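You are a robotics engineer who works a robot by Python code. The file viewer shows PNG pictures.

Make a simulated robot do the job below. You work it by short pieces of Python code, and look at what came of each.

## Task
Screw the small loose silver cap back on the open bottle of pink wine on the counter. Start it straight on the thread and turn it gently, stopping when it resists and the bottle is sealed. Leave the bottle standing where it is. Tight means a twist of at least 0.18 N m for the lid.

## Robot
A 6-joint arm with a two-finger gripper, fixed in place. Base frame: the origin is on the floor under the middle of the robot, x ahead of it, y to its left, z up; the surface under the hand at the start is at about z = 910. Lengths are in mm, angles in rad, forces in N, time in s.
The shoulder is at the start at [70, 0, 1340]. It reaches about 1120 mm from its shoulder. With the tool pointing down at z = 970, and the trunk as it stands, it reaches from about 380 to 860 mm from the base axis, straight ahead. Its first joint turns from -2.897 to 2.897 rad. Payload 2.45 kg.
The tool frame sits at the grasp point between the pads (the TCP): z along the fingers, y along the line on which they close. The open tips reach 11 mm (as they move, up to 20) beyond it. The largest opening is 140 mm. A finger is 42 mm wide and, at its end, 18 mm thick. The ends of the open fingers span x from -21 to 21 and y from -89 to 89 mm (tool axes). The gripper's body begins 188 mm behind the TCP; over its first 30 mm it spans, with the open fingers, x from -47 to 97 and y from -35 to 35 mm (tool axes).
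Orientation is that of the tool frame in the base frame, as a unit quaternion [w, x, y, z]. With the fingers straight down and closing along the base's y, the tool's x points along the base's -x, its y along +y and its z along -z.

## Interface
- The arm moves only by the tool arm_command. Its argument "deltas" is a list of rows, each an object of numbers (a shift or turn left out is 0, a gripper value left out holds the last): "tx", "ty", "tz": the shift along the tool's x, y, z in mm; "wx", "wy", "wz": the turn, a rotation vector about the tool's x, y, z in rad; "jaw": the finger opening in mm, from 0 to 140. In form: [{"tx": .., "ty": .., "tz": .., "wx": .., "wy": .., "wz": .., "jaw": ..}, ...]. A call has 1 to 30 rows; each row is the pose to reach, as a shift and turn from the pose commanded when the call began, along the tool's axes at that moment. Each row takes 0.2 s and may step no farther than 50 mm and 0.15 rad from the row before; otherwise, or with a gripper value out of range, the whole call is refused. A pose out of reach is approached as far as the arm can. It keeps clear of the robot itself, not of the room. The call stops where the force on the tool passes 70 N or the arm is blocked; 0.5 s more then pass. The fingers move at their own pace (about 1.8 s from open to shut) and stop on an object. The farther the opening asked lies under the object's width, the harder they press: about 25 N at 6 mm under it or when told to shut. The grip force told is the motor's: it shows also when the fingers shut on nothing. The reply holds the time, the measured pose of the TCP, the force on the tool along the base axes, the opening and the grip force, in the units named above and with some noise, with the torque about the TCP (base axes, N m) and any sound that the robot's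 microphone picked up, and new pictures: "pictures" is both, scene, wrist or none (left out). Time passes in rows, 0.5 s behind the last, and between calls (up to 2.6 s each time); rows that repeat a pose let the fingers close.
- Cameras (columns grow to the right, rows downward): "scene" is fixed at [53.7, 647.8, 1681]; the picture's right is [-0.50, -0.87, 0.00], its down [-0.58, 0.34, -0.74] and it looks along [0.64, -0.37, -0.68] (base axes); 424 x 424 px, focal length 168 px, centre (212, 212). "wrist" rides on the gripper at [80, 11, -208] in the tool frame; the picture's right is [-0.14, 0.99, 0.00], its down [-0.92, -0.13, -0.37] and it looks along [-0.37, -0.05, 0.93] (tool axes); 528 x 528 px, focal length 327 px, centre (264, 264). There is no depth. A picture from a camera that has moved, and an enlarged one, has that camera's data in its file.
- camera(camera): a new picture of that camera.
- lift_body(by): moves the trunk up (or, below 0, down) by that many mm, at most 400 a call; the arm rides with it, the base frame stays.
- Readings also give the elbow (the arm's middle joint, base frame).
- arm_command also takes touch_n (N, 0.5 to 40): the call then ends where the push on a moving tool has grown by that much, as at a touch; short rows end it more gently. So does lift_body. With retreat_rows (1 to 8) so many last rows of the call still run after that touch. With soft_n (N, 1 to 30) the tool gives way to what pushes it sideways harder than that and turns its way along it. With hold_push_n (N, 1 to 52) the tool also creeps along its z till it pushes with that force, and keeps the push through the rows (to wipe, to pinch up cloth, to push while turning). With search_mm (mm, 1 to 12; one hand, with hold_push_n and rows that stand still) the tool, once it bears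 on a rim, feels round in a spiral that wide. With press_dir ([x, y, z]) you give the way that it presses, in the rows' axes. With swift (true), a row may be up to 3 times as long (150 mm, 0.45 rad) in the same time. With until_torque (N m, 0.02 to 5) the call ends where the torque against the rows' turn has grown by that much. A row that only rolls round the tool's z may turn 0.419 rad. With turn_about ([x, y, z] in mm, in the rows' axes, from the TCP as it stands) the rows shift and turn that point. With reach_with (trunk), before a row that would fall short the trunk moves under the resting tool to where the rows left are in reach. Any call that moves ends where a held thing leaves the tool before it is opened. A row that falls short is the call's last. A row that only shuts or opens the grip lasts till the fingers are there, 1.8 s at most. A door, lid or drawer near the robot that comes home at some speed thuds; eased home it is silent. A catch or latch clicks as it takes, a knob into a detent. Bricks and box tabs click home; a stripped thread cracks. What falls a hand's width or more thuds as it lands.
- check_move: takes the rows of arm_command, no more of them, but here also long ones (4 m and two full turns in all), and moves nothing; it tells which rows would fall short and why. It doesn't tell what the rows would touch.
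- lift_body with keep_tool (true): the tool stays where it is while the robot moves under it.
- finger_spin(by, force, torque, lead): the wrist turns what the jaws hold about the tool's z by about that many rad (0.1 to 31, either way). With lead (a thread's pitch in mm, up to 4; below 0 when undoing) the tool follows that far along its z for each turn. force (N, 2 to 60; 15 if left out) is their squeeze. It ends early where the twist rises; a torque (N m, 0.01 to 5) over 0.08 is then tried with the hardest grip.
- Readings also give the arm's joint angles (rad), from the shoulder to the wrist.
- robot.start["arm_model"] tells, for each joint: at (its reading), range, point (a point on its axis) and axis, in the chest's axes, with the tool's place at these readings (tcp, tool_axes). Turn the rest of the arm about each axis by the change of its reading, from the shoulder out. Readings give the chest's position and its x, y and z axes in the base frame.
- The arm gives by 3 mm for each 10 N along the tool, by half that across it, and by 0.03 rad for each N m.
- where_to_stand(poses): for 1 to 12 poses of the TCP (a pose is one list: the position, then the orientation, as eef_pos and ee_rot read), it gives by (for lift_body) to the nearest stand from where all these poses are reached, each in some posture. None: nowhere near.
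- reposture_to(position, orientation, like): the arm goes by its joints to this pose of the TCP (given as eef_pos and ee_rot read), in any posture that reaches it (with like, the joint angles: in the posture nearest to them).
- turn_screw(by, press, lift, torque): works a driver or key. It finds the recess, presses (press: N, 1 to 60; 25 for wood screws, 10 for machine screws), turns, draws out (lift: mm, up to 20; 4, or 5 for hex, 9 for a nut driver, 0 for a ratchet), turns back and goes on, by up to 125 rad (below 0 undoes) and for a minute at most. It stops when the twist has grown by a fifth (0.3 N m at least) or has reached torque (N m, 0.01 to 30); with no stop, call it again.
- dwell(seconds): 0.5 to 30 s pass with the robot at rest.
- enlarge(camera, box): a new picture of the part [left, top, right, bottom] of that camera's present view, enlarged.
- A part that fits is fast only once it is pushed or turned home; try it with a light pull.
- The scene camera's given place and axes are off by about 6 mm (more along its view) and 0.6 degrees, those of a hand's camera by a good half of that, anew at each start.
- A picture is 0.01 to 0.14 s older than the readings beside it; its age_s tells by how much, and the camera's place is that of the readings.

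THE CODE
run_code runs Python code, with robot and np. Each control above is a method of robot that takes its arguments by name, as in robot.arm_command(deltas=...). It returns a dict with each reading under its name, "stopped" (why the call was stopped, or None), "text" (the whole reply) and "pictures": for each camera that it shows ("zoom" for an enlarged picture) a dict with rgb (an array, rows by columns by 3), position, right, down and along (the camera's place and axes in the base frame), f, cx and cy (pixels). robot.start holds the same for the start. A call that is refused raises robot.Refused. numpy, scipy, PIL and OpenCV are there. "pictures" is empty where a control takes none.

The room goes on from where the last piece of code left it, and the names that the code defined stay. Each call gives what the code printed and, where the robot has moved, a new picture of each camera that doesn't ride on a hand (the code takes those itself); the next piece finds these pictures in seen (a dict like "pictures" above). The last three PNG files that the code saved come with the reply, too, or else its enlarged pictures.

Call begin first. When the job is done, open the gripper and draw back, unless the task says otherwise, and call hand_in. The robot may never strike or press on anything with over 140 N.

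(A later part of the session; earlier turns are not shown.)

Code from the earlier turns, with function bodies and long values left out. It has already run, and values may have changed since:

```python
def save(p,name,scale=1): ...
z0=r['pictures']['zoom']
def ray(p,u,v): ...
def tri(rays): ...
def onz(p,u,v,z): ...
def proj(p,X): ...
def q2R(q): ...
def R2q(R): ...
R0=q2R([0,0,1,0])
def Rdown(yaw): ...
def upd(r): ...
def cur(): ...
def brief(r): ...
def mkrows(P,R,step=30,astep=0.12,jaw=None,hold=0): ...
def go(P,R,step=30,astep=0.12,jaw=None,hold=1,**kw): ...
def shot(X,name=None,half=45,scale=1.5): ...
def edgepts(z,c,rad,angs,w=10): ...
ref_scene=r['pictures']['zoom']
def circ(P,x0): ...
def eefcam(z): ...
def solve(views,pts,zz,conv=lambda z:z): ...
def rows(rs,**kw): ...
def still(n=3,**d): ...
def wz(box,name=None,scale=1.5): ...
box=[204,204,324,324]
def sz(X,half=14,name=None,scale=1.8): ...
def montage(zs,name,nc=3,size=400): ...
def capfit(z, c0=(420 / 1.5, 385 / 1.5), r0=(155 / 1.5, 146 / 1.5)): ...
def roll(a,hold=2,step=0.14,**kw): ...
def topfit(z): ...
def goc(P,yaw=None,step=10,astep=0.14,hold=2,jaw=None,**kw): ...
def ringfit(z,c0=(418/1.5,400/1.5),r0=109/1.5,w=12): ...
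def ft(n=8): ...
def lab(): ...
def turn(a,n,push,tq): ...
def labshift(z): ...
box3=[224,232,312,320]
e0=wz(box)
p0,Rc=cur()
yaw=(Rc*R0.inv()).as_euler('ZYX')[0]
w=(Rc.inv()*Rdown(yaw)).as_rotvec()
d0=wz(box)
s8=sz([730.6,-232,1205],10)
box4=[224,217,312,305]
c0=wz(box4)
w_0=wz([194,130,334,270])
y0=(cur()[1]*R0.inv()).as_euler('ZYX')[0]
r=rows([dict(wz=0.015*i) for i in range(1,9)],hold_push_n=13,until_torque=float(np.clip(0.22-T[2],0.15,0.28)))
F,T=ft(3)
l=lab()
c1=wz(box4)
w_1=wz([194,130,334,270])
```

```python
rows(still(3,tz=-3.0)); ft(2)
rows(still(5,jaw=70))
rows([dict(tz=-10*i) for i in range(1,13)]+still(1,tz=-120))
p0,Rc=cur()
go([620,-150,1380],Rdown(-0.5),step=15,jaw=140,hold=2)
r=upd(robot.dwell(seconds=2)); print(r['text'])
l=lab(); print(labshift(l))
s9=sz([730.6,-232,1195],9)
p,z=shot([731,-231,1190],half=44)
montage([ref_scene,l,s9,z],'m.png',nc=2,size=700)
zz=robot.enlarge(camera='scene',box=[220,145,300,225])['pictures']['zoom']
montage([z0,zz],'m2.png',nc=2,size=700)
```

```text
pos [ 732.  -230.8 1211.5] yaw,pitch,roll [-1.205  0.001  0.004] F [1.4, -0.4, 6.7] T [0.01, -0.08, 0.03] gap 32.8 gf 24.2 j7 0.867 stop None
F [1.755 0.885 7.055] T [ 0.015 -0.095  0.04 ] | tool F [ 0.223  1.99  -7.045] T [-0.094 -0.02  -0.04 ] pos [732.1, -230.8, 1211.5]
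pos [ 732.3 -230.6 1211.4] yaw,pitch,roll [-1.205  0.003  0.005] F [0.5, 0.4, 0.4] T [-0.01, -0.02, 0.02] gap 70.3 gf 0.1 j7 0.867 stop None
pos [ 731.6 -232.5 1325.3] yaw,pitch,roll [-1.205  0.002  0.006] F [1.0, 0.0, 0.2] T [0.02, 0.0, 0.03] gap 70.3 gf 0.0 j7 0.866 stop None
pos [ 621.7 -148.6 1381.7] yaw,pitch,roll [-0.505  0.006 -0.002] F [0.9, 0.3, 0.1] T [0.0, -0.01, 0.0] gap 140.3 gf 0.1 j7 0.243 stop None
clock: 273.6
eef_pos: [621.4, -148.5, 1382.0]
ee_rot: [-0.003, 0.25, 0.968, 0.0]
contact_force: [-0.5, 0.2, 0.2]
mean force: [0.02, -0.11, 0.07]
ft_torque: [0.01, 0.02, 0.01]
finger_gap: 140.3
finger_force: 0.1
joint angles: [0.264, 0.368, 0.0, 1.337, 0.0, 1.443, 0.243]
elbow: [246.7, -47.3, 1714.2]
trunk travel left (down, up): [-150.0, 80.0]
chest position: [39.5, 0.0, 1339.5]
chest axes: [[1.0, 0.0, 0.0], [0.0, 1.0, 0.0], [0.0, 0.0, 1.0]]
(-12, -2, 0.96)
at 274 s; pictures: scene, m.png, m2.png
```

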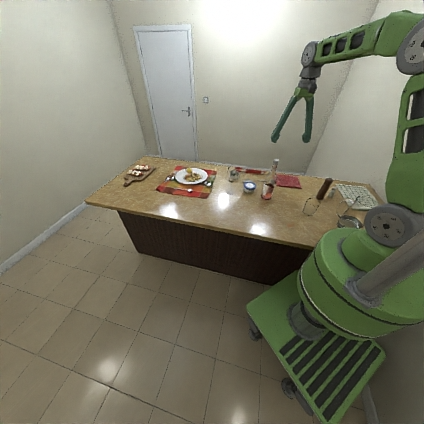

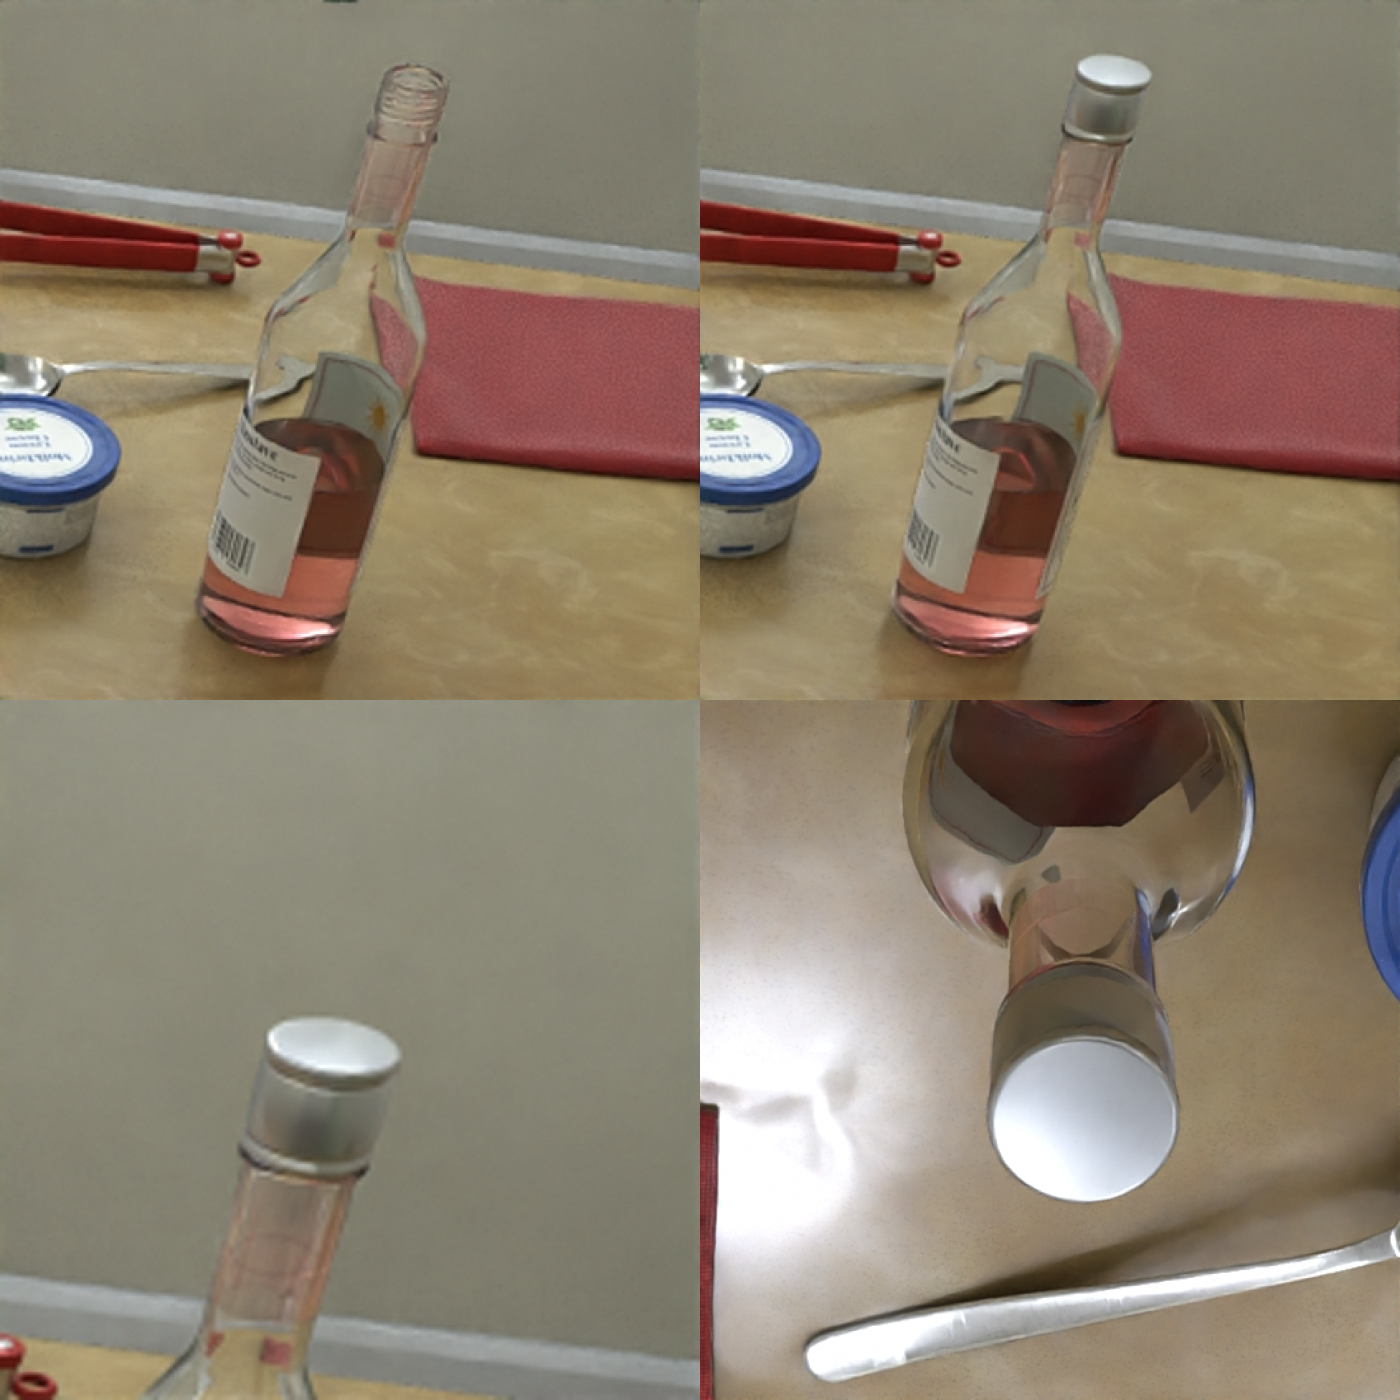

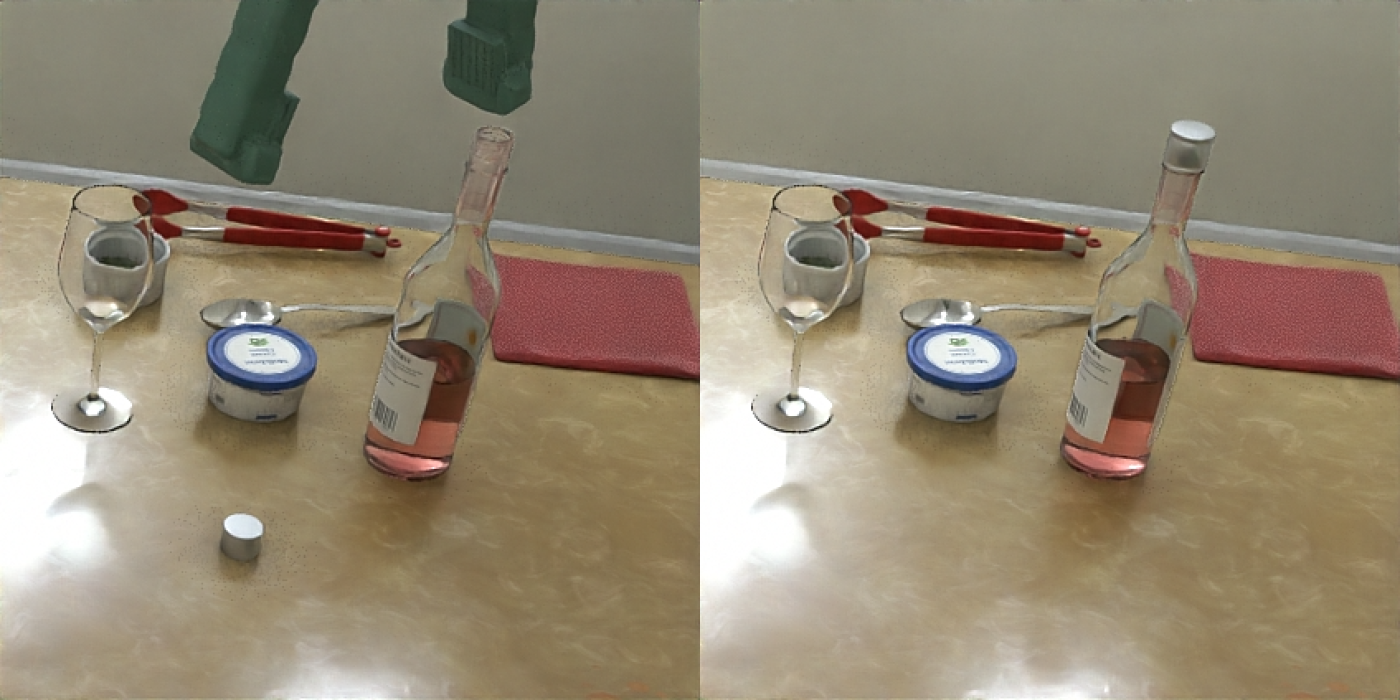

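Request:
hand_in()

```text
Handed in.
```

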